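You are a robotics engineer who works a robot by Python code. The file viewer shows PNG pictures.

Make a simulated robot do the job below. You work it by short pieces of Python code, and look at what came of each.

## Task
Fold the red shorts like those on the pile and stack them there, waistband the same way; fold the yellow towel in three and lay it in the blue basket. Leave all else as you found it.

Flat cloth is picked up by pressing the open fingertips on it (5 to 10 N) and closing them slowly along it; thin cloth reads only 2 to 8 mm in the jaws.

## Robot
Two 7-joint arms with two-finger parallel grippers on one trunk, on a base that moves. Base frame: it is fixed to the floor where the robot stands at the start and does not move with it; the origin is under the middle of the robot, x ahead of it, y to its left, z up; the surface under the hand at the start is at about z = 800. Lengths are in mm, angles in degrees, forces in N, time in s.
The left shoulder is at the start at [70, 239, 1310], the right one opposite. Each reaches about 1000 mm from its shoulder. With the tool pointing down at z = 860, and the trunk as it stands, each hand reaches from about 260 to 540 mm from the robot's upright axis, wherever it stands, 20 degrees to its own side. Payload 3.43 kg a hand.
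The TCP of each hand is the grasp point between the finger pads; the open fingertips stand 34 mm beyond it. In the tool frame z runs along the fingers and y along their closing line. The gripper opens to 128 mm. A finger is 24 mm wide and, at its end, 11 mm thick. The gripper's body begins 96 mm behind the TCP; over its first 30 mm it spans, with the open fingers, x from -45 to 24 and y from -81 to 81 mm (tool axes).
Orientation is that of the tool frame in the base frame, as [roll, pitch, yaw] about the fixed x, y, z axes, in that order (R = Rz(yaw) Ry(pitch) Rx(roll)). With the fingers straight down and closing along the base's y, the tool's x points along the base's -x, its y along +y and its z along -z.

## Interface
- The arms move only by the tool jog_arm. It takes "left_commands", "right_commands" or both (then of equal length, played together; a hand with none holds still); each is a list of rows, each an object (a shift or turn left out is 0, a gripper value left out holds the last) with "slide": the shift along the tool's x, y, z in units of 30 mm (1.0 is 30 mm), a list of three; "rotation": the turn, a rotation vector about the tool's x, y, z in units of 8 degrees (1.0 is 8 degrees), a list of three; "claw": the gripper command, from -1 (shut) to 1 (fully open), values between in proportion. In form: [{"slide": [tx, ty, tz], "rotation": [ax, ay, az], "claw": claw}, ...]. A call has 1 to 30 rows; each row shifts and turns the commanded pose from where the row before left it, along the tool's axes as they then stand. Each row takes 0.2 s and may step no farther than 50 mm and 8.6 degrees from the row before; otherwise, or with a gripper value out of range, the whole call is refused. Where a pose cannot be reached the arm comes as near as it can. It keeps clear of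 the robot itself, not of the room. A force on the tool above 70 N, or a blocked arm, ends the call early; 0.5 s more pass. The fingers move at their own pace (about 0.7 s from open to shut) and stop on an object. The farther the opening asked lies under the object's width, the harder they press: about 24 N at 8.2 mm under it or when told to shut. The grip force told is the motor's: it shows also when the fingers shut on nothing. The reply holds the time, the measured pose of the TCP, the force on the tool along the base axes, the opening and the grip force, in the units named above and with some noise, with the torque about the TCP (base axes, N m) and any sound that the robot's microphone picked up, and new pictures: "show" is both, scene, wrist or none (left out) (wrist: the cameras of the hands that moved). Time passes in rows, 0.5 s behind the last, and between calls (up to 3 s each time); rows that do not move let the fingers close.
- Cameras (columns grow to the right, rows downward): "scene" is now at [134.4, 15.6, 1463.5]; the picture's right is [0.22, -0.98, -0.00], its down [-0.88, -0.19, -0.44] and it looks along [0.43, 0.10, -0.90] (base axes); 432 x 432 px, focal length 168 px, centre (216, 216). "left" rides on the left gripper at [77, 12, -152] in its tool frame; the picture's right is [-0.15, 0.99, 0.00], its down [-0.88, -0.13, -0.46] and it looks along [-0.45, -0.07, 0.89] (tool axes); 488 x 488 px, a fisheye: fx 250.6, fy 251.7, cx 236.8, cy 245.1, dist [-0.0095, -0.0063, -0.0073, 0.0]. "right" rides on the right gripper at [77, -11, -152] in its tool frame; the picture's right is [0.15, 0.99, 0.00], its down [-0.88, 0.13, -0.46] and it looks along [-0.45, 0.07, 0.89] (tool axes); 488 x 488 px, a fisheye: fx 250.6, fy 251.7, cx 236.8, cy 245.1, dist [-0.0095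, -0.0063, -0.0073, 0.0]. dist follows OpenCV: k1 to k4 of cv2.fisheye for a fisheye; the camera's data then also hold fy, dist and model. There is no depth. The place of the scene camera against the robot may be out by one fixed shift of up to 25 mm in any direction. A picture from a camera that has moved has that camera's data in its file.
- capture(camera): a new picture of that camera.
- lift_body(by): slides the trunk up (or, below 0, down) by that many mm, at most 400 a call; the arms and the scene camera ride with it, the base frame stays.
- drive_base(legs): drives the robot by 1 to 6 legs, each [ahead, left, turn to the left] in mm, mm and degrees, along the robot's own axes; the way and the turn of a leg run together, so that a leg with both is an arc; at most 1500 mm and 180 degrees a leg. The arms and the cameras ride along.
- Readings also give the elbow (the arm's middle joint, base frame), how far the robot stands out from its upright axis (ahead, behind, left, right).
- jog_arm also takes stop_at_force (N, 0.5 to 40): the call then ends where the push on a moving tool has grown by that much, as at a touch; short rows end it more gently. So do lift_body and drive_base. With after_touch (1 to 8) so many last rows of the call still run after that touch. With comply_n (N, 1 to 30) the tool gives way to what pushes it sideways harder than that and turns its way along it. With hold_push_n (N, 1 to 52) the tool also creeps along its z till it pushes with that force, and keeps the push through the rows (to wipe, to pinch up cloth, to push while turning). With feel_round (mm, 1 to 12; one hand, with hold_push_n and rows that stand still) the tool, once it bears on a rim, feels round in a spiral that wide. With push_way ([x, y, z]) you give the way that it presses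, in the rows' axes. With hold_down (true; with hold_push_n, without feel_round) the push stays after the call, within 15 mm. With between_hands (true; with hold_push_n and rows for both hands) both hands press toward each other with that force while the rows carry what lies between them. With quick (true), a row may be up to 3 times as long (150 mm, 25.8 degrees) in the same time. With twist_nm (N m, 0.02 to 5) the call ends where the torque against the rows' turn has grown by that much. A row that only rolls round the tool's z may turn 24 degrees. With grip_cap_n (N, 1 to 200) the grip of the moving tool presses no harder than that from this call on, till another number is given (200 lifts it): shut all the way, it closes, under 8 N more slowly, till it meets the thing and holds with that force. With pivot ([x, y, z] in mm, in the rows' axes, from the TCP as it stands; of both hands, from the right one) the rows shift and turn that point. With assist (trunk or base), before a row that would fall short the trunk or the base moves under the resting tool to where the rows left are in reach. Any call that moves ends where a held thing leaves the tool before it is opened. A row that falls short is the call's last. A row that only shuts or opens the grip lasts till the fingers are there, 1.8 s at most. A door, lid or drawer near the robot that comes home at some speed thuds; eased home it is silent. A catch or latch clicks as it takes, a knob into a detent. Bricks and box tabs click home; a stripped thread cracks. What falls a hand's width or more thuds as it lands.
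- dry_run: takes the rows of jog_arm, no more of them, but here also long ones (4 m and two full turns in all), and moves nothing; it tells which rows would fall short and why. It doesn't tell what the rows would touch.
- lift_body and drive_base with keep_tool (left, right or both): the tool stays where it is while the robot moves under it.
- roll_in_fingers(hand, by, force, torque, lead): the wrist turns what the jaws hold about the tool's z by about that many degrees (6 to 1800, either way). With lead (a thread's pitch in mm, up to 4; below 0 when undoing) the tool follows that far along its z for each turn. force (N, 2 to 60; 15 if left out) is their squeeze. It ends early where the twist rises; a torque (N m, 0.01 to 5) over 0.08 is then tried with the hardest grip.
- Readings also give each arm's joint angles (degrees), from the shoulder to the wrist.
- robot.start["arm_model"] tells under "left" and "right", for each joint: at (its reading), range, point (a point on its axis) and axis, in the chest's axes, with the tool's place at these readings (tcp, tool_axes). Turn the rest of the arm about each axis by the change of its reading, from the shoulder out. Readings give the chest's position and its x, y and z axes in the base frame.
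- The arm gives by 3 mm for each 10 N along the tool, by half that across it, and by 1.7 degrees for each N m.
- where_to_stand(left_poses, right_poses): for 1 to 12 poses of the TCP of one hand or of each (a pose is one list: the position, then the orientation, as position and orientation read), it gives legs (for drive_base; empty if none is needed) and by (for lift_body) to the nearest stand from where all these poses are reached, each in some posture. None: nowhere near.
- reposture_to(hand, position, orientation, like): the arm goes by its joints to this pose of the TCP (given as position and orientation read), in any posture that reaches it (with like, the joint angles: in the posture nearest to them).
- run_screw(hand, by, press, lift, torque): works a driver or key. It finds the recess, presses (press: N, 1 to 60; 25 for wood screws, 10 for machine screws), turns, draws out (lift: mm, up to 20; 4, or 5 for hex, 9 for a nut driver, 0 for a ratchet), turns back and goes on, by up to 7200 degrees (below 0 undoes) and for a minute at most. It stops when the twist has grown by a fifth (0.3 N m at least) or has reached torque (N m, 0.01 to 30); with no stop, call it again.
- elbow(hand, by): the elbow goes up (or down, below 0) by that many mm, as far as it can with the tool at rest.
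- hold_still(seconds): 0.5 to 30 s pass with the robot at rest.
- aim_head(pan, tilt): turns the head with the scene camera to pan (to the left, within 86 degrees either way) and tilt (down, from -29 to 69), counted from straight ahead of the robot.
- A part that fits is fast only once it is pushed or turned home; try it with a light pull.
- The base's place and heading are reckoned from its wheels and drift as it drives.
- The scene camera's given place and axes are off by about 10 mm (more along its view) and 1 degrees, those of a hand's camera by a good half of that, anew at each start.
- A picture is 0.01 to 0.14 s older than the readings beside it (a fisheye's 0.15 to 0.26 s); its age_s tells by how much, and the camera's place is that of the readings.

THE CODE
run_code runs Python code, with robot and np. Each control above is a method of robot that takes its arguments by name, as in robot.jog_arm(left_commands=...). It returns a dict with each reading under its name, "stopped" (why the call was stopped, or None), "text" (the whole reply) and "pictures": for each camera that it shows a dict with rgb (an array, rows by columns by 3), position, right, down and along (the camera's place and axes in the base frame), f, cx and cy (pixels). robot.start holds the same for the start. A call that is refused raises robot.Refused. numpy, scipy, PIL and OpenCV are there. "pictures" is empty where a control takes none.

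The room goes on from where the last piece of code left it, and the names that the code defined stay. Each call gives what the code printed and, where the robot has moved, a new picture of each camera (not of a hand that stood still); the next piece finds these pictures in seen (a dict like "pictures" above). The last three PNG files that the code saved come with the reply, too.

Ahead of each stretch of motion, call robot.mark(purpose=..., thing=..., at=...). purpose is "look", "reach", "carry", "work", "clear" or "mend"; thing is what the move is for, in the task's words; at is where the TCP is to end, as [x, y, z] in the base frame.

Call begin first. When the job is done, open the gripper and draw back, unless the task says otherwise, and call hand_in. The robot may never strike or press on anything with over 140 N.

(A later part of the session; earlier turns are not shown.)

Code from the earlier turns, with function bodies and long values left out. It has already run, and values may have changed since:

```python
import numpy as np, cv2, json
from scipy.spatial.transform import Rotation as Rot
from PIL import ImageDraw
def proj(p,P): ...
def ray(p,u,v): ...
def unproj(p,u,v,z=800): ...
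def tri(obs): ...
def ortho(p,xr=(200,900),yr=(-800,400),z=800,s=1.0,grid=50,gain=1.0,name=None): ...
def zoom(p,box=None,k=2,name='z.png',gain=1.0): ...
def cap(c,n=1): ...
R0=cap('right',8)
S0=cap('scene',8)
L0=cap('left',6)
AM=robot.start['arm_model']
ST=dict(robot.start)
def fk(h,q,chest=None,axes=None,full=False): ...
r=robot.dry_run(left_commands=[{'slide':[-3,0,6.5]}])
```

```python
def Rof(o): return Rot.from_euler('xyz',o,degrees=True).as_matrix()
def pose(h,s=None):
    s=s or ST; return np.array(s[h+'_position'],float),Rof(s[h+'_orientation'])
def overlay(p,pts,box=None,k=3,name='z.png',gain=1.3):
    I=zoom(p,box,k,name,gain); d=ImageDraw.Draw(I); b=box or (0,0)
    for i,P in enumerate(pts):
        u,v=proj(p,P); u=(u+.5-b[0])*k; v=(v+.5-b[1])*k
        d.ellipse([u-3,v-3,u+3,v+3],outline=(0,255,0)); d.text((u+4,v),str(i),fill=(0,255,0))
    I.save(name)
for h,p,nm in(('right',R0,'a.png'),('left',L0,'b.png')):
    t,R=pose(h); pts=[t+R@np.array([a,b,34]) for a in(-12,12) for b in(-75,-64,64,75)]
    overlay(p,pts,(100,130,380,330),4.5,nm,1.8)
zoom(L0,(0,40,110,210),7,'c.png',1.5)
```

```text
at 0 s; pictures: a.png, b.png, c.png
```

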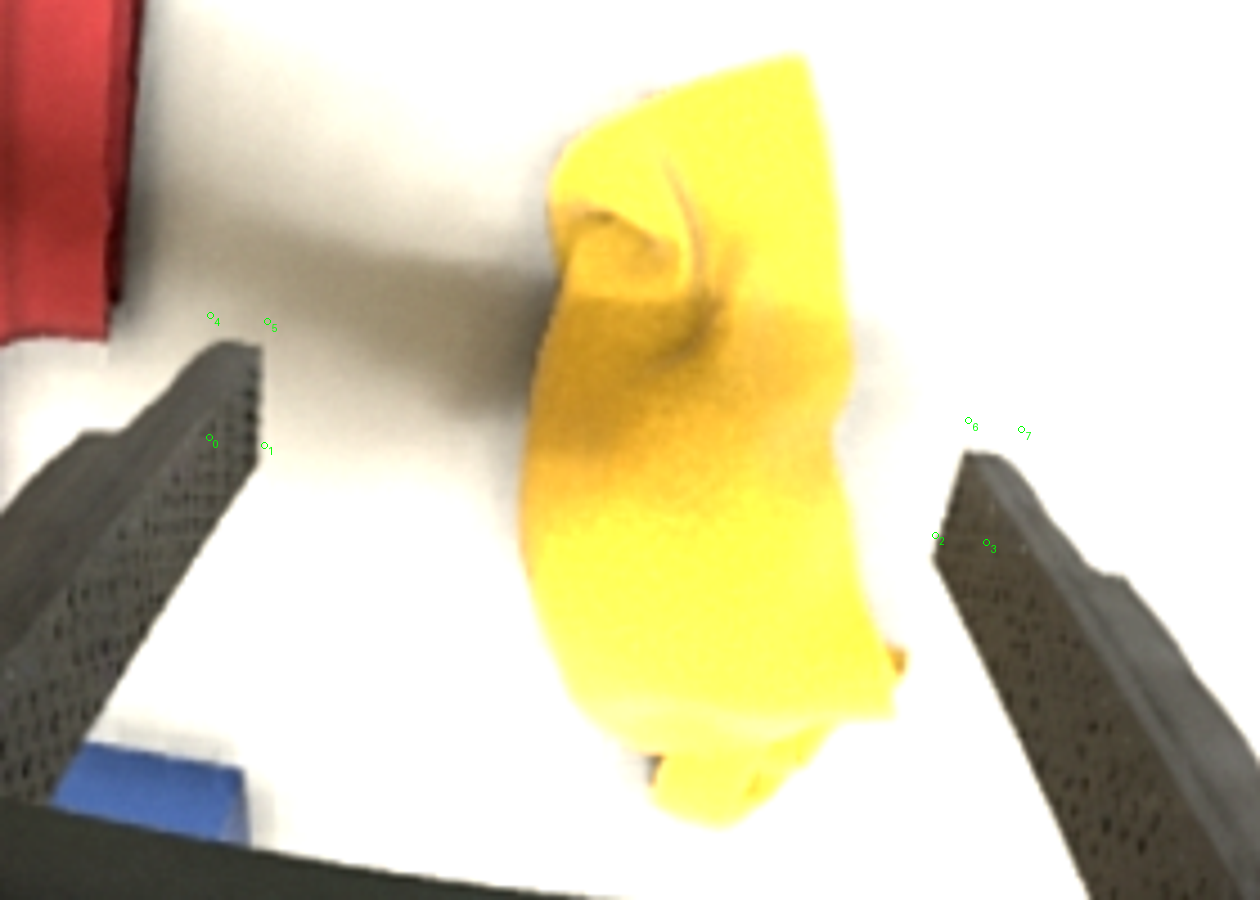

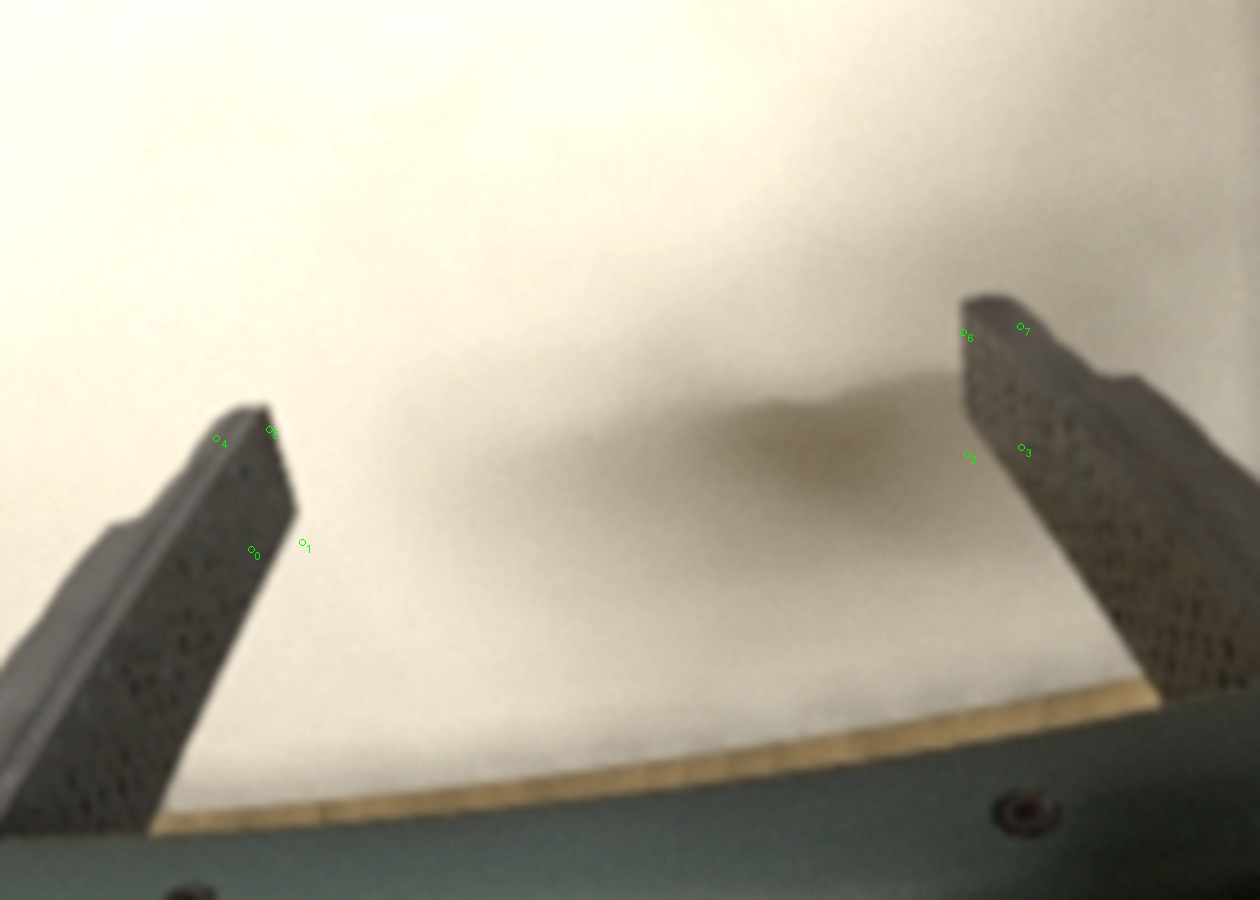

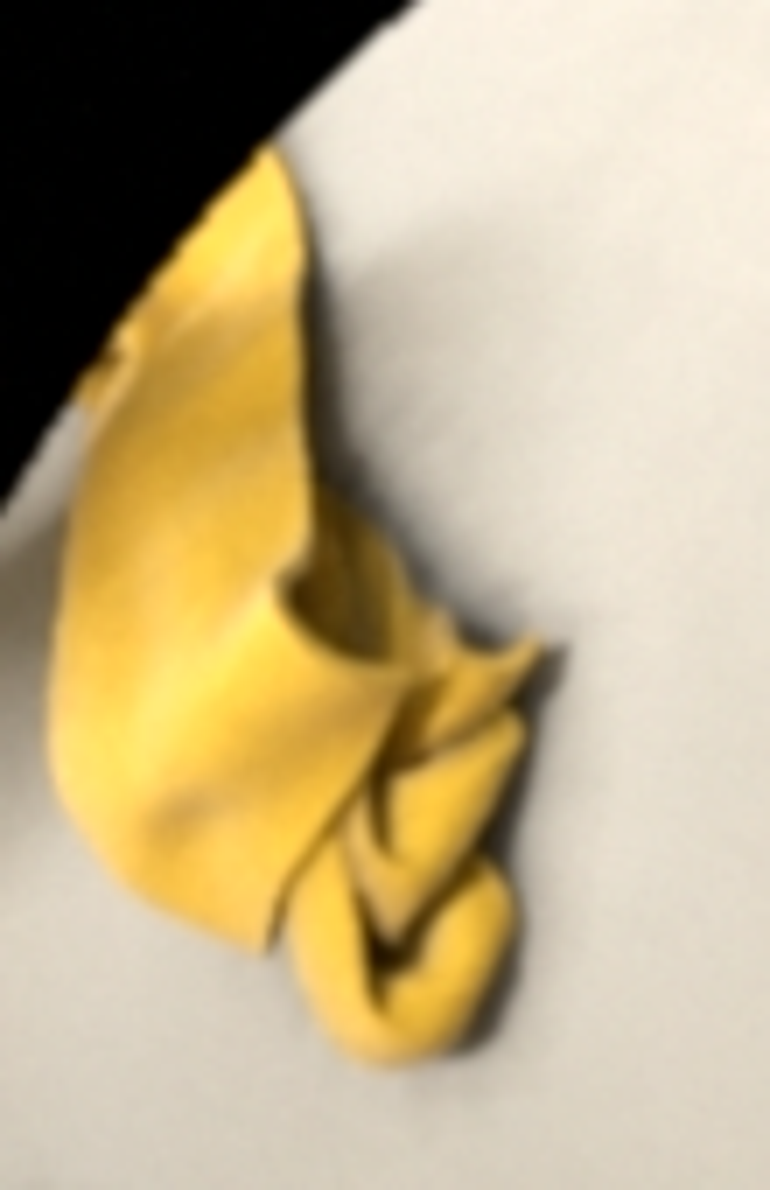

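```python
def zg(p,box,k,name,gain=1.3,step=10):
    I=zoom(p,box,k,name,gain); d=ImageDraw.Draw(I,'RGBA')
    for u in range(int(np.ceil(box[0]/step)*step),box[2],step):
        x=(u+.5-box[0])*k; d.line([(x,0),(x,I.height)],fill=(0,255,255,50)); d.text((x+1,0),str(u),fill=(0,0,255,255))
    for v in range(int(np.ceil(box[1]/step)*step),box[3],step):
        y=(v+.5-box[1])*k; d.line([(0,y),(I.width,y)],fill=(0,255,255,50)); d.text((0,y),str(v),fill=(0,0,255,255))
    I.save(name); return I
zg(S0,(170,140,432,295),5.5,'a.png',1.6)
zg(R0,(370,170,488,300),9,'b.png',1.4)
zg(L0,(130,0,330,100),7,'c.png',1.5)
```

```text
at 0 s; pictures: a.png, b.png, c.png
```

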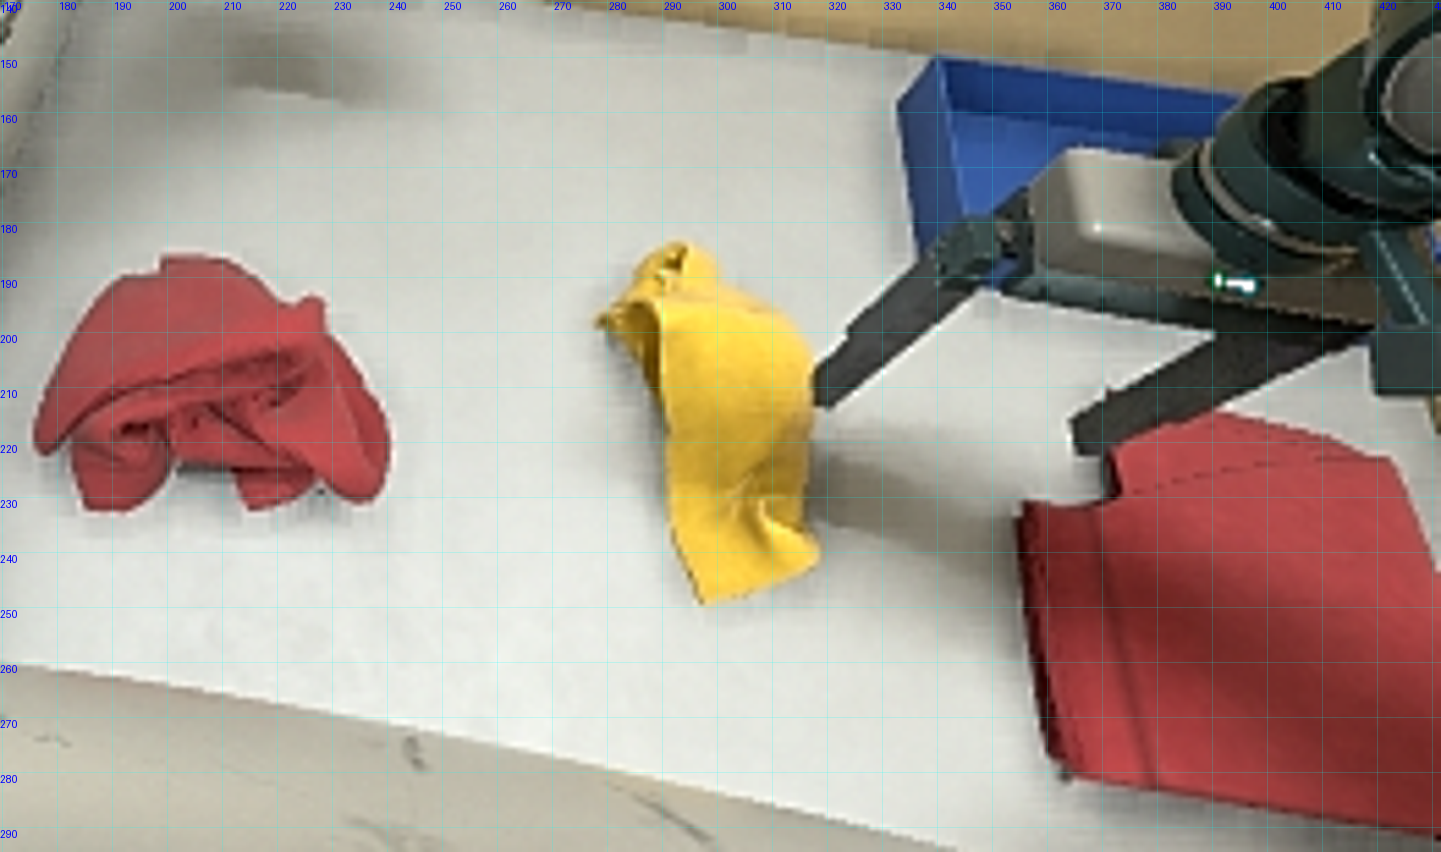

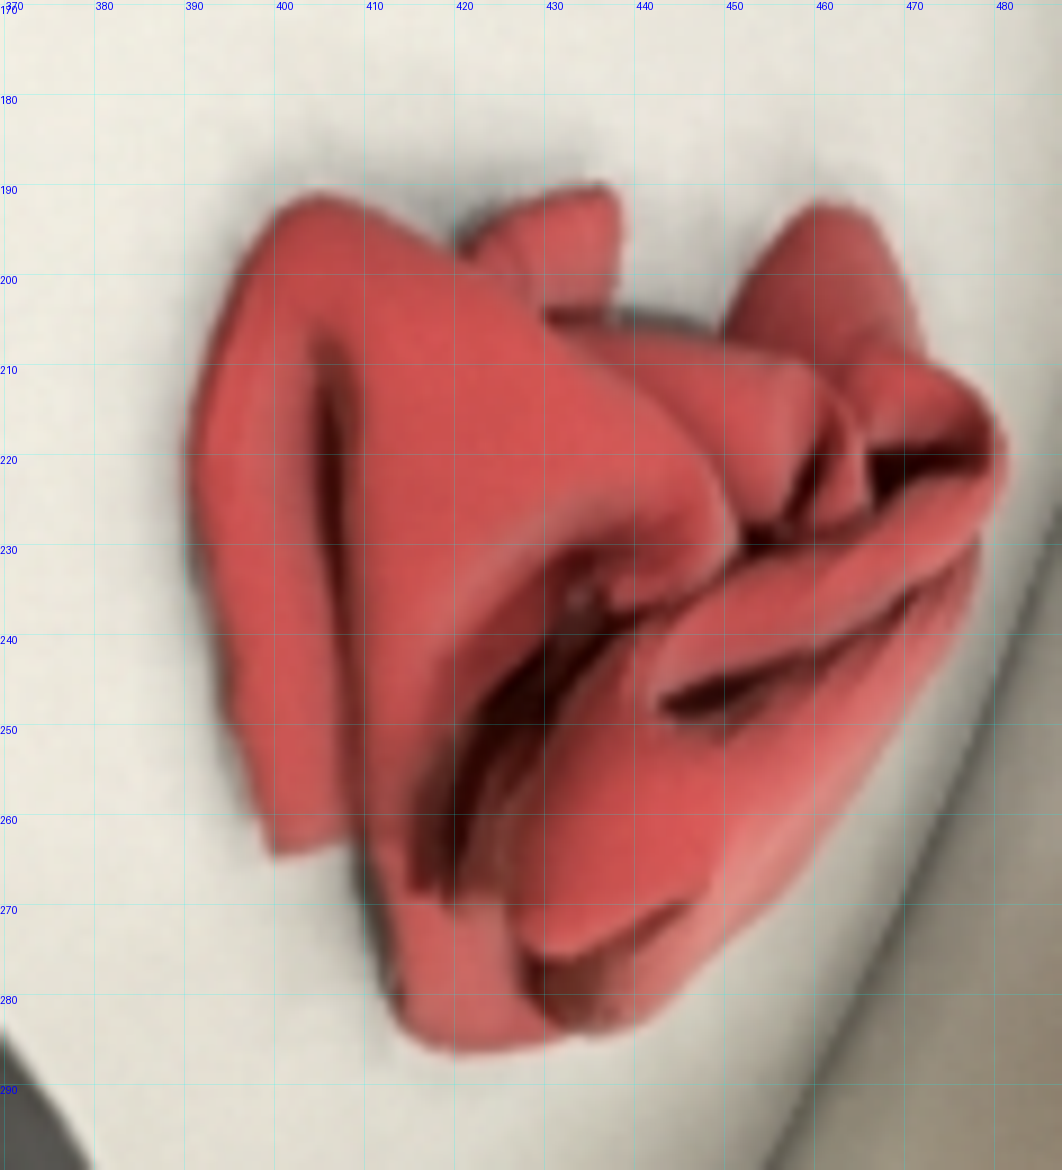

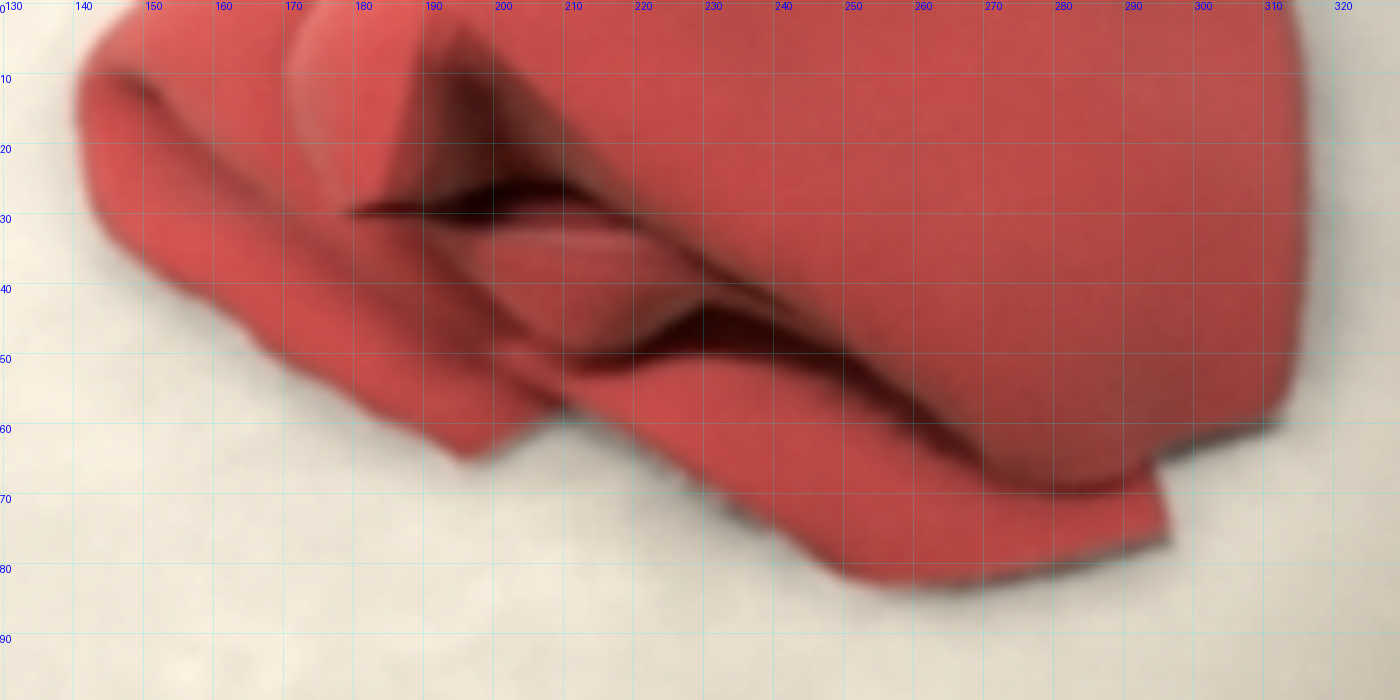

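```python
from scipy.optimize import least_squares
def corr(p,c):
    q=dict(p); M=np.stack([p['right'],p['down'],p['along']],1)
    q['position']=p['position']+M@c[:3]; M2=M@Rot.from_rotvec(np.radians(c[3:6])).as_matrix()
    q['right'],q['down'],q['along']=M2.T; return q
RAW={'scene':S0,'right':R0,'left':L0}
tR,RR=pose('right'); tL,RL=pose('left')
KN=[('right',R0,tR+RR@np.array(a),uv) for a,uv in [((12,-64,34),(157.5,206.6)),((-12,-64,34),(157.1,232.2)),((12,64,34),(314.2,229.9)),((-12,64,34),(307.1,253.1))]]
KN+=[('left',L0,tL+RL@np.array(a),uv) for a,uv in [((12,-64,34),(159.3,219.3)),((-12,-64,34),(165.7,243.1)),((12,64,34),(313.1,196.4)),((-12,64,34),(314.4,221.3))]]
KN+=[('scene',S0,tR+RR@np.array(a),uv) for a,uv in [((0,69,34),(318.3,210.5)),((0,-69,34),(366,219.5))]]
KN+=[('scene',S0,tL+RL@np.array(a),uv) for a,uv in [((0,69,34),(214.6,132.6)),((0,-69,34),(248.9,138))]]
PT=[([('right',R0,(278,141.7)),('scene',S0,(297.3,249.5))],803), # towel A
([('right',R0,(155,300.5)),('left',L0,(13,221))],800),
([('left',L0,(296.5,77)),('scene',S0,(199,186.3))],None),
([('left',L0,(196,65.5)),('right',R0,(400,264.5))],None),
([('left',L0,(77,131)),('right',R0,(301,274.5)),('scene',S0,(277.5,198))],None),
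([('right',R0,(436.5,190)),('scene',S0,(214.8,232.3))],None),
([('right',R0,(123.2,205.3)),('scene',S0,(356.5,230.7))],None),
([('right',R0,(129,81)),('scene',S0,(364.5,280.7))],None),
([('right',R0,(23.5,235.3)),('scene',S0,(422,222.7))],None),
([('left',L0,(45.5,293)),('scene',S0,(332.8,158.3))],800),
([('left',L0,(37.5,305.5)),('scene',S0,(339.5,149.7))],None),
([('left',L0,(57.5,136.5)),('right',R0,(298,288.5))],None), # towel B
]
names=['scene','right','left']
def bundle(KN,PT):
    X0=[tri([(p,*uv) for _,p,uv in o])[0] for o,_ in PT]
    def res(x):
        C={n:x[6*i:6*i+6] for i,n in enumerate(names)}; r=[]
        r+=list(C['scene'][:3]/15)+list(C['scene'][3:]/0.8)
        for n in('right','left'): r+=list(C[n][:3]/4)+list(C[n][3:]/0.5)
        for n,p,P,uv in KN: r+=list((proj(corr(p,C[n]),P)-uv)/1.0)
        for j,(o,z) in enumerate(PT):
            X=x[19+3*j:22+3*j]
            for n,p,uv in o: r+=list((proj(corr(p,C[n]),X)-uv)/0.7)
            if z: r.append((X[2]-z-x[18])/2)
        r.append(x[18]/5)
        return np.array(r)
    s=least_squares(res,np.r_[np.zeros(19),np.ravel(X0)],loss='soft_l1')
    return {n:s.x[6*i:6*i+6] for i,n in enumerate(names)},s.x[18],s.x[19:].reshape(-1,3),s
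CC,dz,XX,s=bundle(KN,PT)
print({k:v.round(2) for k,v in CC.items()},dz); print(XX.round(0)); print(np.round(s.fun,1))
```

```text
{'scene': array([-15.86,   6.68,  -5.19,  -0.11,  -0.42,   0.04]), 'right': array([ 0.4 , -4.98,  0.43, -0.16,  0.13, -0.4 ]), 'left': array([-0.9 ,  5.12,  0.39, -0.24,  0.3 ,  0.14])} -0.8629051548415941
[[ 363. -243.  802.]
 [ 699. -424.  799.]
 [ 574.  216.  806.]
 [ 535.   70.  803.]
 [ 582. -151.  807.]
 [ 361.   94.  804.]
 [ 492. -473.  817.]
 [ 293. -477.  815.]
 [ 575. -725.  831.]
 [ 905. -423.  799.]
 [ 911. -426.  846.]
 [ 583. -165.  849.]]
[-1.1  0.4 -0.3 -0.1 -0.5  0.   0.1 -1.2  0.1 -0.3  0.3 -0.8 -0.2  1.3
  0.1 -0.5  0.6  0.3  0.3 -0.7  0.   0.9 -0.1 -1.1 -0.7  1.  -0.4 -1.5
  0.5  0.2  0.2 -0.5 -0.3  1.8  0.2  0.5 -0.5  0.2 -0.1 -1.  -0.7 -1.5
 -0.1 -0.2 -0.4 -0.4  0.1 -0.3  0.9  0.2 -0.9 -0.2  0.3 -0.   1.1  0.2
  0.  -0.  -0.   0.  -0.1  0.3  0.2  0.1 -0.   1.   0.   0.1  0.   0.2
 -0.1 -0.3 -0.2 -0.9  0.3  0.2  0.5  0.4 -0.1  0.  -0.1  0.   0.3 -0.3
  0.4 -0.4  0.1 -0.2  0.4 -0.3  0.7 -0.3  1.   0.6 -0.7 -0.2]
at 0 s; pictures: none, as the robot has not moved
```

```python
from scipy.interpolate import PchipInterpolator, CubicSpline
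from scipy.spatial.transform import Slerp, RotationSpline
RD=np.diag([-1.,1,-1])
def ori(yaw=0,tilt=0,tdir=0):
    # fingers lean by tilt toward azimuth tdir; yaw about the fingers' own axis
    a=np.array([np.sin(np.radians(tdir)),-np.cos(np.radians(tdir)),0])
    return Rot.from_rotvec(a*np.radians(tilt)).as_matrix()@Rot.from_euler('z',yaw,degrees=True).as_matrix()@RD
def cl(w): return float(np.clip(w/64-1,-1,1))
def fix(c,p): return corr(p,CC[c])
def cap(c,n=3):
    ims=[]
    for i in range(n):
        r=robot.capture(camera=c); p=r['pictures'][c]; ims.append(p['rgb'].astype(float))
    p=dict(p); p['rgb']=np.clip(np.mean(ims,0),0,255).astype(np.uint8)
    q=fix(c,p); q['raw']=p; return q
LOG=[]
def upd(r,show=True):
    for k,v in r.items():
        if k not in('pictures',): ST[k]=v
    LOG.append({k:v for k,v in ST.items() if k not in('pictures','text','arm_model')})
    if show: rep(r)
    return r
def rep(r=None):
    print('t',ST['t'],'stopped',ST.get('stopped'),'base',ST['robot x, y, heading'],'chest',ST['chest position'],'out',ST['stands out'])
    for h in('left','right'):
        print(' ',h,ST[h+'_position'],ST[h+'_orientation'],'F',ST[h+'_contact_force'],'w',ST[h+'_gripper_width'],'g',ST[h+'_gripper_force'],'elb',ST[h+'_elbow'],'q',ST[h+'_joint angles'])
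    if r is not None:
        known=('t:','left_','right_','trunk travel','robot x','stands out','chest','head pan')
        for l in r['text'].split('\n'):
            if not l.startswith(known): print('  >',l)
CLAW={'left':1.0,'right':1.0}
def curve(h,wps,start=None):
    # wps: list of (pos, R or None, width or None); returns f(u), u in 0..1, and its length
    p,R=start or pose(h); P=[p]; Rs=[R]; W=[CLAW[h]]
    for w in wps:
        w=list(w)+[None]*(3-len(w))
        P.append(np.array(w[0],float) if w[0] is not None else P[-1]); Rs.append(Rs[-1] if w[1] is None else w[1]); W.append(W[-1] if w[2] is None else cl(w[2]))
    P=np.array(P); RS=Rot.from_matrix(np.array(Rs))
    d=np.maximum(np.maximum(np.linalg.norm(np.diff(P,axis=0),axis=1),np.degrees((RS[:-1].inv()*RS[1:]).magnitude())*5),1e-3)
    return P,RS,np.array(W),d
def plan(left=None,right=None,v=180,n=None,ease=True,sync=True):
    cs={h:curve(h,w) for h,w in(('left',left),('right',right)) if w}
    if len(cs)==2 and sync and len(left)==len(right):
        d=np.maximum(cs['left'][3],cs['right'][3]); cs={h:c[:3]+(d,) for h,c in cs.items()}
    L=max(c[3].sum() for c in cs.values())
    n=n or max(2,int(np.ceil(L/(v*0.2)))+(2 if ease else 0))
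    while True:
        w=np.ones(n)
        if ease and n>=4: w[0]=w[-1]=.35; w[1]=w[-2]=.75
        u=np.r_[0,np.cumsum(w)]/w.sum(); out={}; ok=True
        for h,(P,RS,W,d) in cs.items():
            s=np.r_[0,np.cumsum(d)]/d.sum(); s[-1]=1; uu=np.clip(u,0,1)
            pp=PchipInterpolator(s,P)(uu); rr=Slerp(s,RS)(uu); ww=np.interp(uu,s,W)
            out[h]=(pp,rr,ww)
            if not QUICK[0] and (np.linalg.norm(np.diff(pp,axis=0),axis=1).max()>49 or np.degrees((rr[:-1].inv()*rr[1:]).magnitude()).max()>8.4): ok=False
        if ok: return out
        n+=1
QUICK=[False]
def torows(pp,rr,ww):
    rows=[]
    for i in range(1,len(pp)):
        rows.append({'slide':[float(a) for a in rr[i-1].inv().apply(pp[i]-pp[i-1])/30],'rotation':[float(a) for a in np.degrees((rr[i-1].inv()*rr[i]).as_rotvec())/8],'claw':float(ww[i])})
    return rows
def dry(pl):
    n=len(next(iter(pl.values()))[0]); idx=np.unique(np.linspace(0,n-1,min(n,31)).round().astype(int))
    t=robot.dry_run(**{h+'_commands':torows(a[idx],b[idx],c[idx]) for h,(a,b,c) in pl.items()})['text']; return t
def run(pl,check=True,show=True,**kw):
    if check:
        t=dry(pl)
        if not t.startswith('every row'): print('DRY:',t); raise RuntimeError('not in reach')
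    rows={h:torows(*x) for h,x in pl.items()}; n=len(next(iter(rows.values())))
    k=int(np.ceil(n/30)); m=int(np.ceil(n/k))
    for i in range(0,n,m):
        r=robot.jog_arm(**{h+'_commands':x[i:i+m] for h,x in rows.items()},**kw); upd(r,False)
        for h,x in rows.items(): CLAW[h]=x[i:i+m][-1]['claw']
        if r['stopped']: break
    if show: rep(r)
    return r
def go(left=None,right=None,v=180,n=None,ease=True,check=True,show=True,**kw):
    return run(plan(left,right,v,n,ease),check,show,**kw)
def tcp(tip,R): return np.array(tip,float)-34*R[:,2]
def tip(h):
    p,R=pose(h); return p+34*R[:,2]
robot.mark(purpose='reach',thing='yellow towel (to clear room for the red shorts)',at=[715,-66,1037])
r=upd(robot.drive_base(legs=[[0,-170,0]],keep_tool='right'))
```

```text
t 4.0 stopped None base [0.6, -169.8, -0.4] chest [6.2, -170.3, 1310.1] out [770.0, 300.0, 380.0, 530.0]
  left [715.6, -66.3, 1036.5] [179.9, -0.1, 180.0] F [0.2, -0.1, 0.2] w 128.0 g 0.1 elb [464.0, 127.0, 1148.0] q [64.5, 10.9, -45.1, 73.3, 50.4, -115.7, 42.7]
  right [430.9, -295.4, 1032.2] [179.9, -0.1, -180.0] F [-0.3, -0.2, 0.3] w 128.0 g 0.0 elb [418.0, -618.0, 1171.0] q [66.4, 33.1, -69.5, 132.8, -100.3, 108.2, -85.6]
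at 4 s; pictures: scene, left
```

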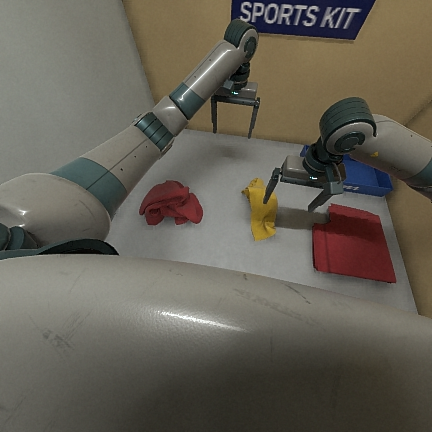

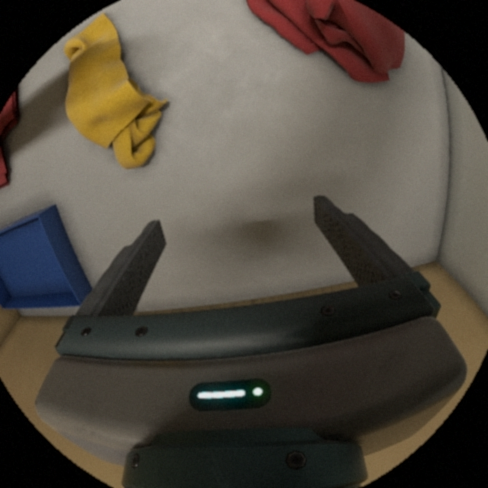

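```python
S1=cap('scene',8); L1=cap('left',6); R1=cap('right',4)
ortho(S1,(200,1000),(-850,420),s=1.0,name='a.png',gain=1.5)
ortho(L1,(300,1000),(-850,420),s=1.0,name='b.png',gain=1.4)
zoom(L1,(40,0,420,180),3.6,'c.png',1.5)
```

```text
at 4 s; pictures: a.png, b.png, c.png
```

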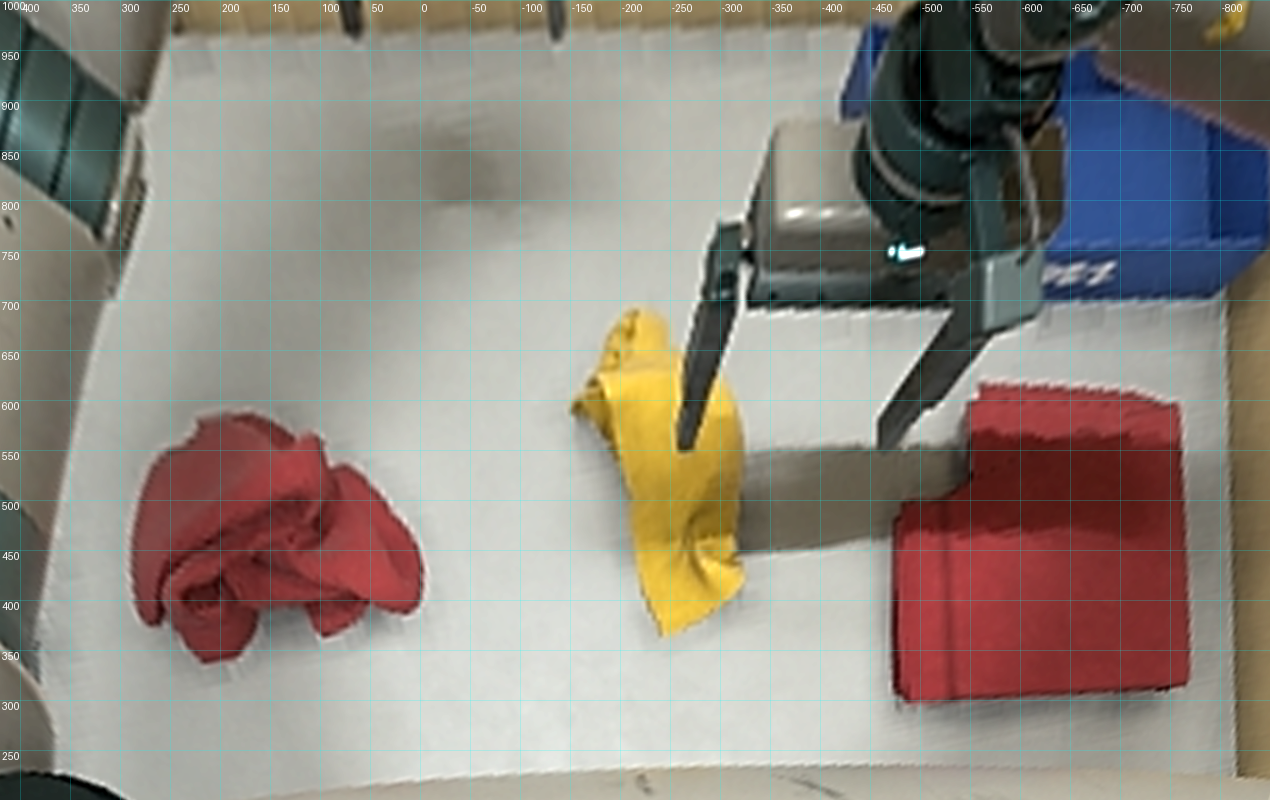

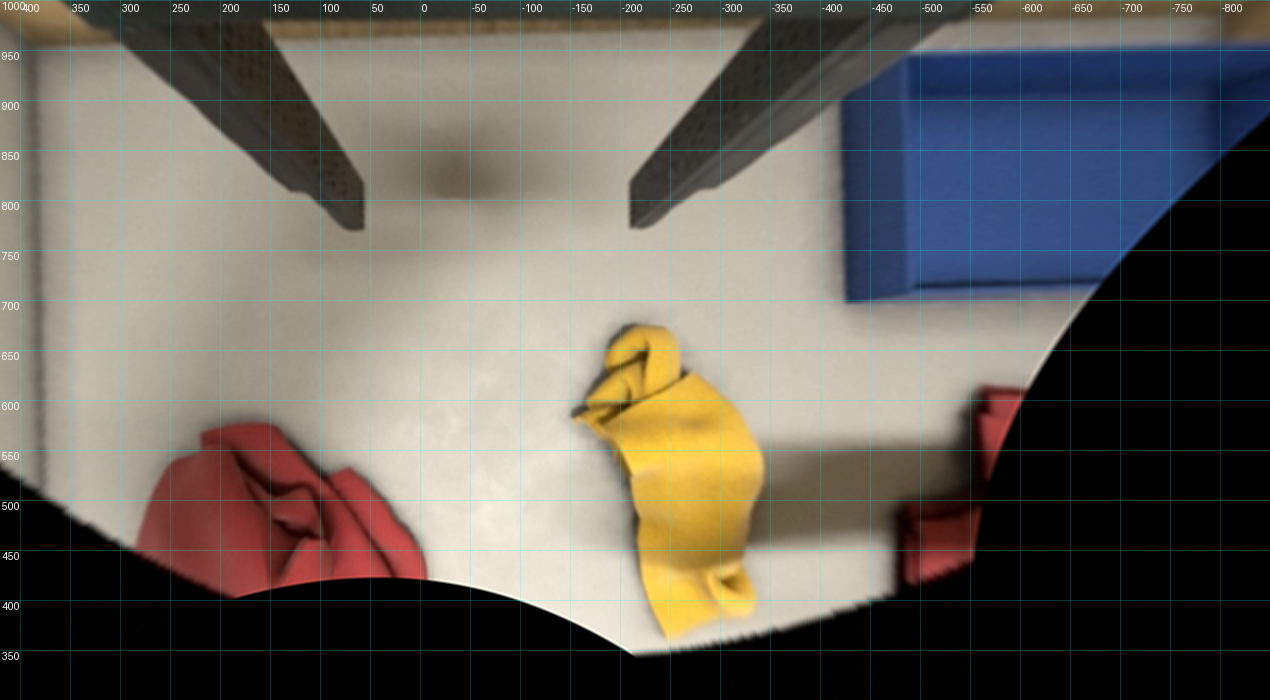

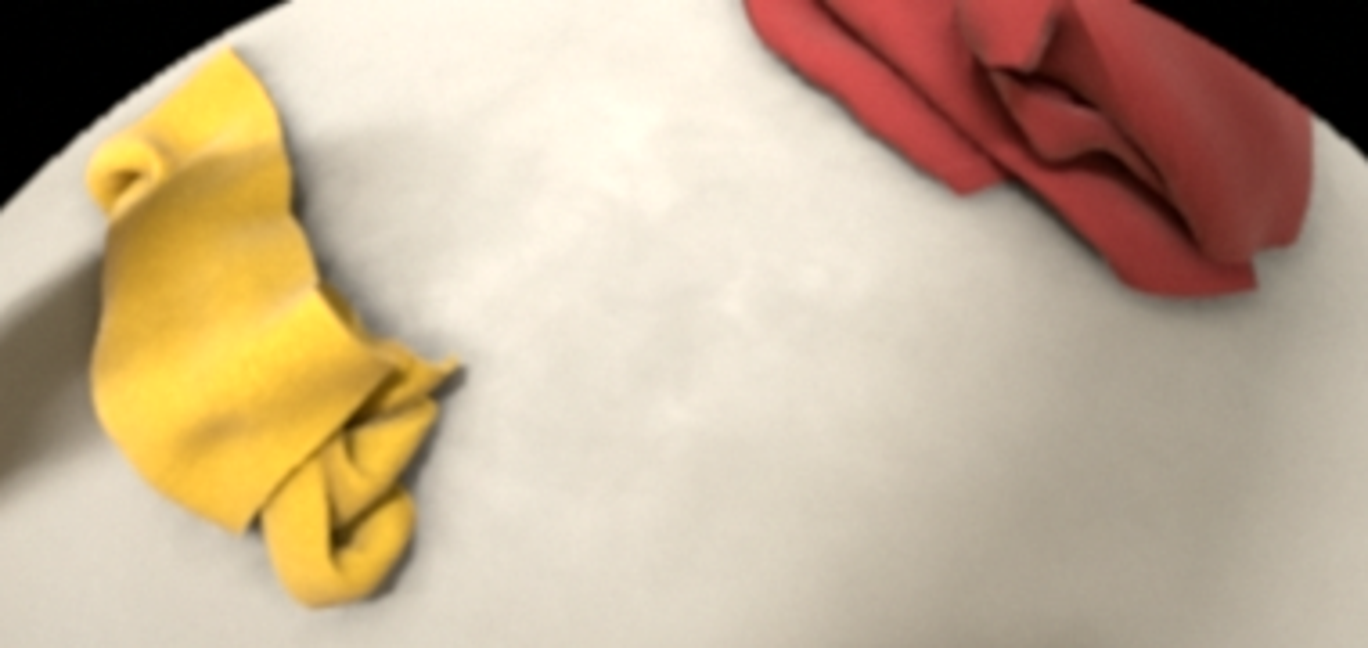

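```python
Rg=ori(0,8,0)
robot.mark(purpose='reach',thing='yellow towel (to clear room for the red shorts)',at=list(tcp([622,-223,802],Rg)))
r=go(left=[(tcp([640,-205,900],Rg),Rg,128),(tcp([622,-223,825],Rg),Rg,128)],v=200)
L=cap('left'); zoom(L,None,2,'a.png',1.3)
```

```text
t 7.1 stopped None base [0.6, -169.7, -0.4] chest [5.8, -170.7, 1309.5] out [650.0, 300.0, 330.0, 530.0]
  left [616.5, -222.0, 859.4] [-180.0, 8.0, -179.9] F [0.0, 0.0, -0.1] w 128.0 g 0.0 elb [433.0, 84.0, 1079.0] q [56.3, 6.0, -73.2, 81.9, 47.1, -92.9, 68.4]
  right [430.9, -295.7, 1032.2] [179.9, -0.1, -180.0] F [-0.3, -0.1, 0.3] w 128.0 g 0.0 elb [419.1, -618.0, 1170.0] q [66.4, 33.1, -69.4, 132.8, -100.2, 108.2, -85.6]
  > left joints allow a turn about the tool's z of: [250.0, -130.0]
at 7 s; pictures: scene, left, a.png
```

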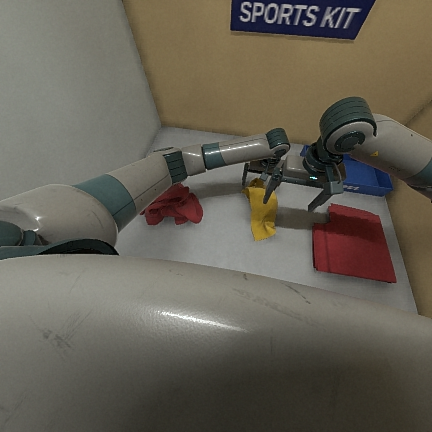

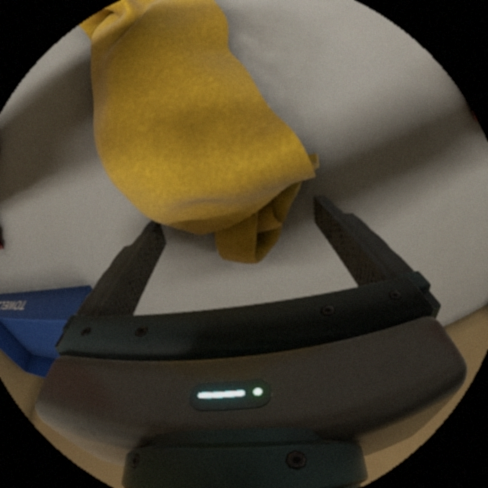

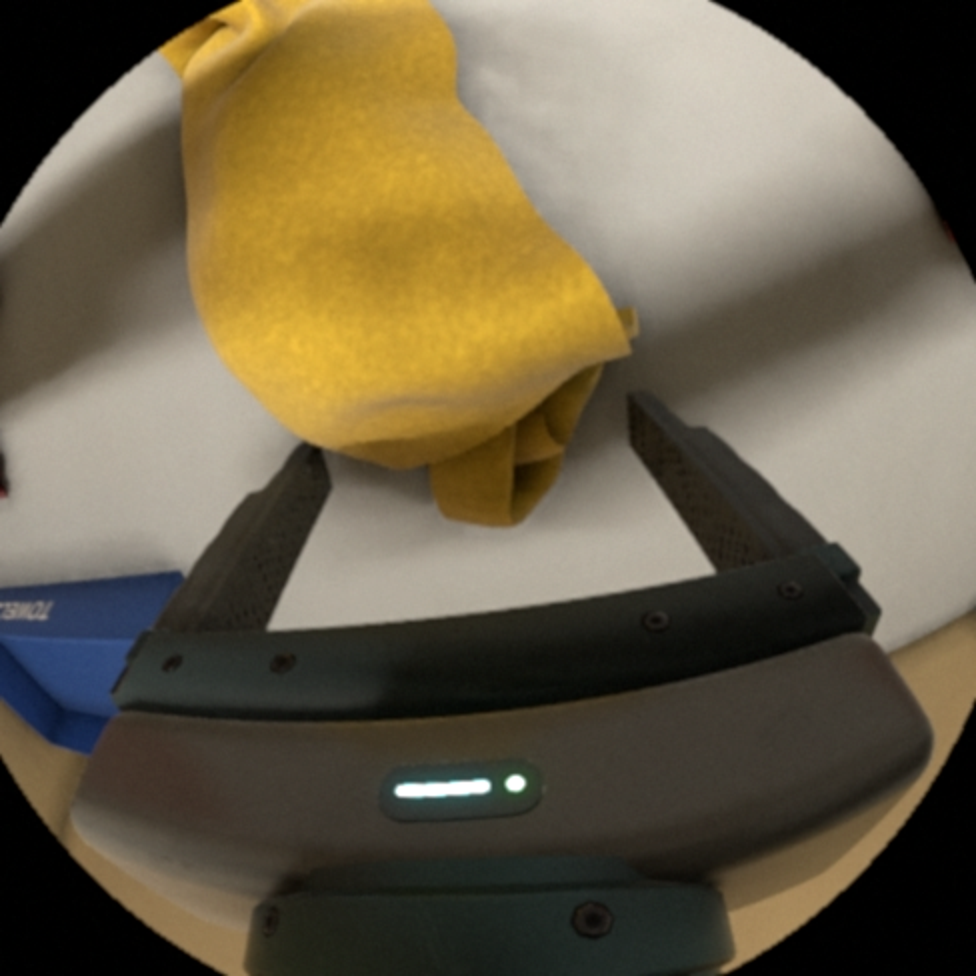

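```python
r=go(left=[(tcp([616,-223,792],Rg),Rg,128)],n=7,ease=False,stop_at_force=4)
print(tip('left'))
p,R=pose('left')
r=go(left=[(p+[0,0,3],None,100),(p+[0,0,3.01],None,0)],n=1,ease=False,check=False) if False else None
rows=[{'slide':[0,0,-2.5/30],'claw':cl(100)}]+[{'claw':cl(w)} for w in(75,50,25,0,0)]
r=upd(robot.jog_arm(left_commands=rows)); CLAW['left']=-1
```

```text
t 9.1 stopped stopped in row 7 (left hand): the force on the tool changed by as much as was asked; the commanded pose now lies on the row's line, as far along as the tool got base [0.6, -169.7, -0.4] chest [6.0, -170.7, 1309.6] out [640.0, 300.0, 330.0, 530.0]
  left [612.1, -222.8, 835.2] [-180.0, 8.0, -179.9] F [0.3, 0.0, 0.7] w 128.0 g 0.0 elb [427.0, 82.0, 1071.0] q [55.0, 5.9, -74.7, 80.4, 46.2, -90.5, 68.4]
  right [431.4, -295.7, 1031.8] [179.9, -0.1, -180.0] F [-0.3, 0.2, 0.4] w 128.0 g 0.1 elb [418.0, -618.0, 1170.0] q [66.4, 33.2, -69.4, 132.7, -100.3, 108.2, -85.7]
  > left joints allow a turn about the tool's z of: [250.0, -130.0]
  > stopped in row 7 (left hand): the force on the tool changed by as much as was asked; the commanded pose now lies on the row's line, as far along as the tool got
[ 616.83187823 -222.79174131  801.53088566]
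t 12.1 stopped None base [0.6, -169.7, -0.4] chest [5.7, -170.8, 1309.8] out [640.0, 300.0, 320.0, 530.0]
  left [611.8, -222.6, 837.7] [179.6, 7.8, -179.9] F [0.3, 0.4, -0.5] w 20.2 g 24.0 elb [428.0, 81.0, 1072.0] q [55.1, 5.7, -74.6, 80.3, 46.2, -91.0, 68.4]
  right [430.9, -295.8, 1032.2] [179.9, -0.1, -180.0] F [-0.2, 0.2, 0.2] w 128.0 g 0.0 elb [419.0, -618.0, 1170.0] q [66.4, 33.2, -69.4, 132.8, -100.3, 108.2, -85.7]
  > left joints allow a turn about the tool's z of: [250.0, -130.0]
at 12 s; pictures: scene, left
```

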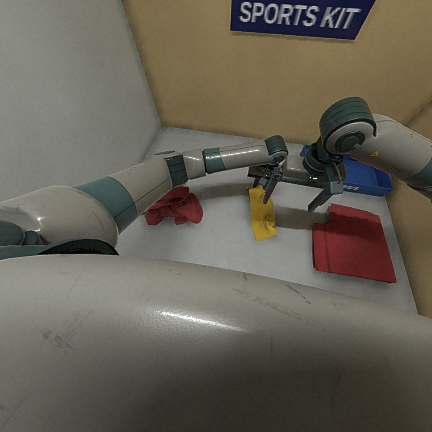

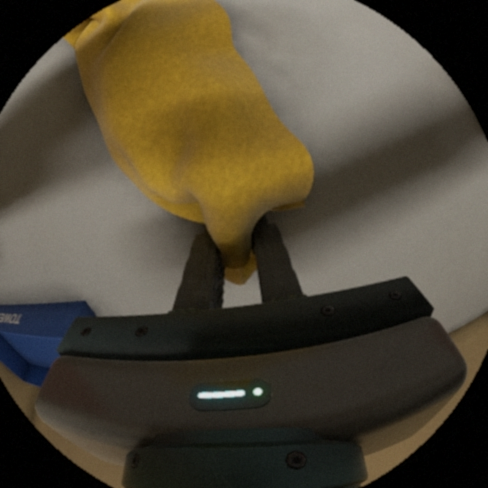

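```python
def W(t,R,w=None): return (tcp(t,R),R,w)
Re=ori(55,28,5)
robot.mark(purpose='carry',thing='yellow towel (out of the way)',at=list(tcp([875,210,824],Re)))
r=go(left=[W([700,-235,820],ori(0,18,-10)),W([810,-225,822],ori(15,32,-15)),W([880,-120,824],ori(40,36,-10)),W([885,40,824],ori(55,32,0)),W([875,210,824],Re)],v=200)
S=cap('scene',4); ortho(S,(200,1000),(-500,420),s=1.0,name='a.png',gain=1.5)
```

```text
t 16.8 stopped None base [0.6, -169.7, -0.4] chest [6.2, -169.2, 1310.2] out [900.0, 300.0, 490.0, 520.0]
  left [862.0, 208.4, 850.9] [-157.5, 17.3, -121.5] F [0.4, 0.3, -1.7] w 18.0 g 18.8 elb [414.0, 238.0, 1115.0] q [57.5, 26.5, -51.9, 45.5, 46.2, -57.1, 68.9]
  right [431.0, -294.6, 1032.3] [-180.0, -0.1, -180.0] F [0.0, 0.2, 0.3] w 128.0 g 0.1 elb [418.0, -618.0, 1171.0] q [66.4, 33.2, -69.5, 132.8, -100.3, 108.2, -85.6]
  > left joints allow a turn about the tool's z of: [250.0, -150.0]
at 17 s; pictures: scene, left, a.png
```

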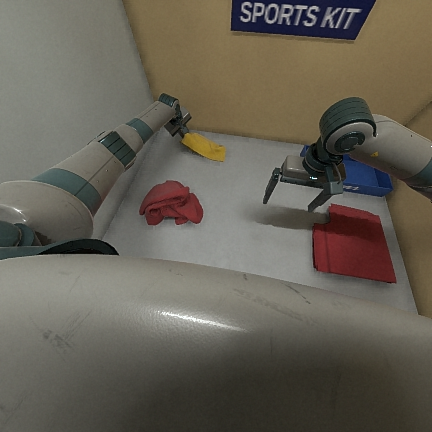

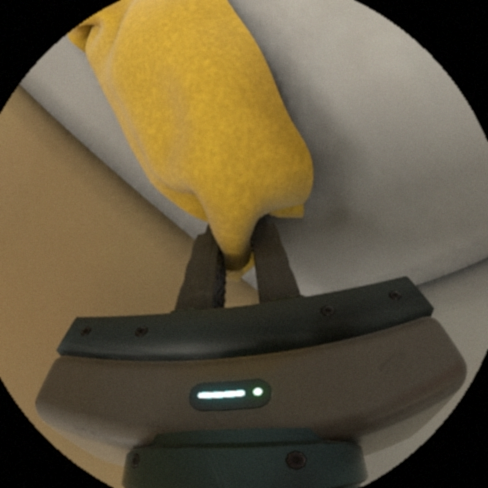

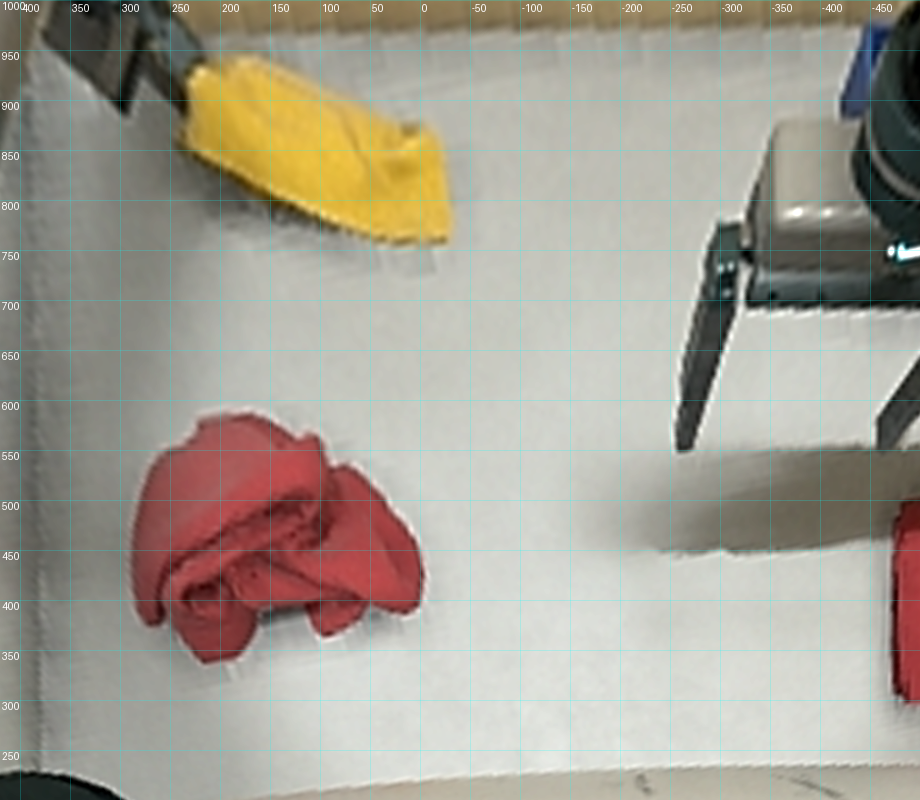

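```python
LIM={h:np.array(AM[h]['range']) for h in('left','right')}
def jac(h,q,chest=None,axes=None):
    p,T,pts,ax=fk(h,q,chest,axes,True)
    J=np.array([np.r_[np.cross(a,p-c)/1000,a] for c,a in zip(pts,ax)]).T
    return p,T,J,pts
def simik(h,q,pp,rr,chest=None,axes=None,pull=None,k=0.0,sub=2):
    q=np.array(q,float); out=[]
    p0,T0,_,_=jac(h,q,chest,axes); off=p0-pp[0]
    for i in range(1,len(pp)):
        for it in range(4):
            p,T,J,pts=jac(h,q,chest,axes)
            e=np.r_[(pp[i]+off-p)/1000,(rr[i]*Rot.from_matrix(T).inv()).as_rotvec()]
            Jp=J.T@np.linalg.inv(J@J.T+1e-5*np.eye(6)); dq=np.degrees(Jp@e)
            if pull is not None and it==0: dq+=(np.eye(7)-Jp@J)@(k*(pull-q))
            q=q+dq
        out.append((q.copy(),jac(h,q,chest,axes)[3][3]))
    return out
def replay(h,i0,wps,n):
    s=LOG[i0]; P,RS,Wd,d=curve(h,wps,pose(h,s)); ss=np.r_[0,np.cumsum(d)]/d.sum(); ss[-1]=1;u=np.linspace(0,1,n)
    return simik(h,s[h+'_joint angles'],PchipInterpolator(ss,P)(u),Slerp(ss,RS)(u),s['chest position'],s['chest axes'])[-1]
print(len(LOG))
print(replay('left',0,[(tcp([640,-205,900],Rg),Rg,128),(tcp([622,-223,825],Rg),Rg,128)],15),LOG[1]['left_joint angles'],LOG[1]['left_elbow'])
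print(replay('left',3,[W([700,-235,820],ori(0,18,-10)),W([810,-225,822],ori(15,32,-15)),W([880,-120,824],ori(40,36,-10)),W([885,40,824],ori(55,32,0)),W([875,210,824],Re)],25),LOG[4]['left_joint angles'],LOG[4]['left_elbow'])
s=robot.start; p,R=pose('right',s); pp=np.array([p+[0,170*u,0] for u in np.linspace(0,1,15)]); rr=Rot.from_matrix(np.array([R]*15))
print(simik('right',s['right_joint angles'],pp,rr,s['chest position'],s['chest axes'])[-1],LOG[0]['right_joint angles'])
```

```text
5
(array([  46.96800728,    1.6664095 ,  -58.14282535,   81.47352597,
         33.78021775, -101.22382131,   58.40301816]), array([ 396.1671423 ,   54.85686884, 1029.96832974])) [56.3, 6.0, -73.2, 81.9, 47.1, -92.9, 68.4] [433.0, 84.0, 1079.0]
(array([ 57.68765761,  27.02099369, -52.83658377,  46.55847906,
        46.23899092, -57.78454862,  69.9015123 ]), array([ 413.62061089,  241.22989832, 1116.35871901])) [57.5, 26.5, -51.9, 45.5, 46.2, -57.1, 68.9] [414.0, 238.0, 1115.0]
(array([  66.63477916,   33.09879076,  -69.79490867,  132.60014221,
       -100.15152505,  107.88127983,  -85.56650803]), array([ 419.22467144, -447.66317808, 1171.8469957 ])) [66.4, 33.1, -69.5, 132.8, -100.3, 108.2, -85.6]
at 17 s; pictures: none, as the robot has not moved
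```

```python
def pred(pl,verbose=True):
    res={}
    for h,(pp,rr,ww) in pl.items():
        o=simik(h,ST[h+'_joint angles'],pp,rr); Q=np.array([a for a,b in o]); E=np.array([b for a,b in o])
        m=np.minimum(Q-LIM[h][:,0],LIM[h][:,1]-Q).min(0)
        res[h]=(Q,E)
        if verbose: print(h,'elbow y',E[:,1].min().round(),E[:,1].max().round(),'zmin',E[:,2].min().round(),'end',E[-1].round(),'q',Q[-1].round(),'margin',m.round())
    return res
for tgt,Rt in [([520,110,950],ori(0,0)),([520,80,950],ori(0,10)),([520,80,950],ori(40,10)),([520,80,950],ori(40,20,40)),([500,60,950],ori(0,25,0))]:
    pl=plan(left=[W([872,210,828],Re,60),W([830,200,910],ori(50,28,5),70),W(tgt,Rt,70)])
    pred(pl)
```

```text
left elbow y 251.0 382.0 zmin 1114.0 end [ 325.  382. 1157.] q [  56.   50.  -59.  118.   73. -103.   60.] margin [112.  51.  88.  26.  91.  12.  96.]
left elbow y 251.0 380.0 zmin 1114.0 end [ 325.  378. 1148.] q [  55.   49.  -61.  127.   63. -100.   68.] margin [113.  51.  86.  17. 101.  15.  96.]
left elbow y 251.0 369.0 zmin 1114.0 end [ 318.  367. 1120.] q [  49.   47.  -53.  127.   61. -105.  105.] margin [113.  51.  94.  17. 103.  10.  67.]
left elbow y 250.0 349.0 zmin 1106.0 end [ 348.  329. 1106.] q [  51.   41.  -60.  130.   48. -118.  110.] margin [113.  51.  87.  14. 116.  -3.  62.]
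left elbow y 251.0 392.0 zmin 1114.0 end [ 305.  383. 1129.] q [ 50.  50. -65. 141.  43. -99.  77.] margin [113.  51.  82.   3. 116.  16.  95.]
at 17 s; pictures: none, as the robot has not moved
```

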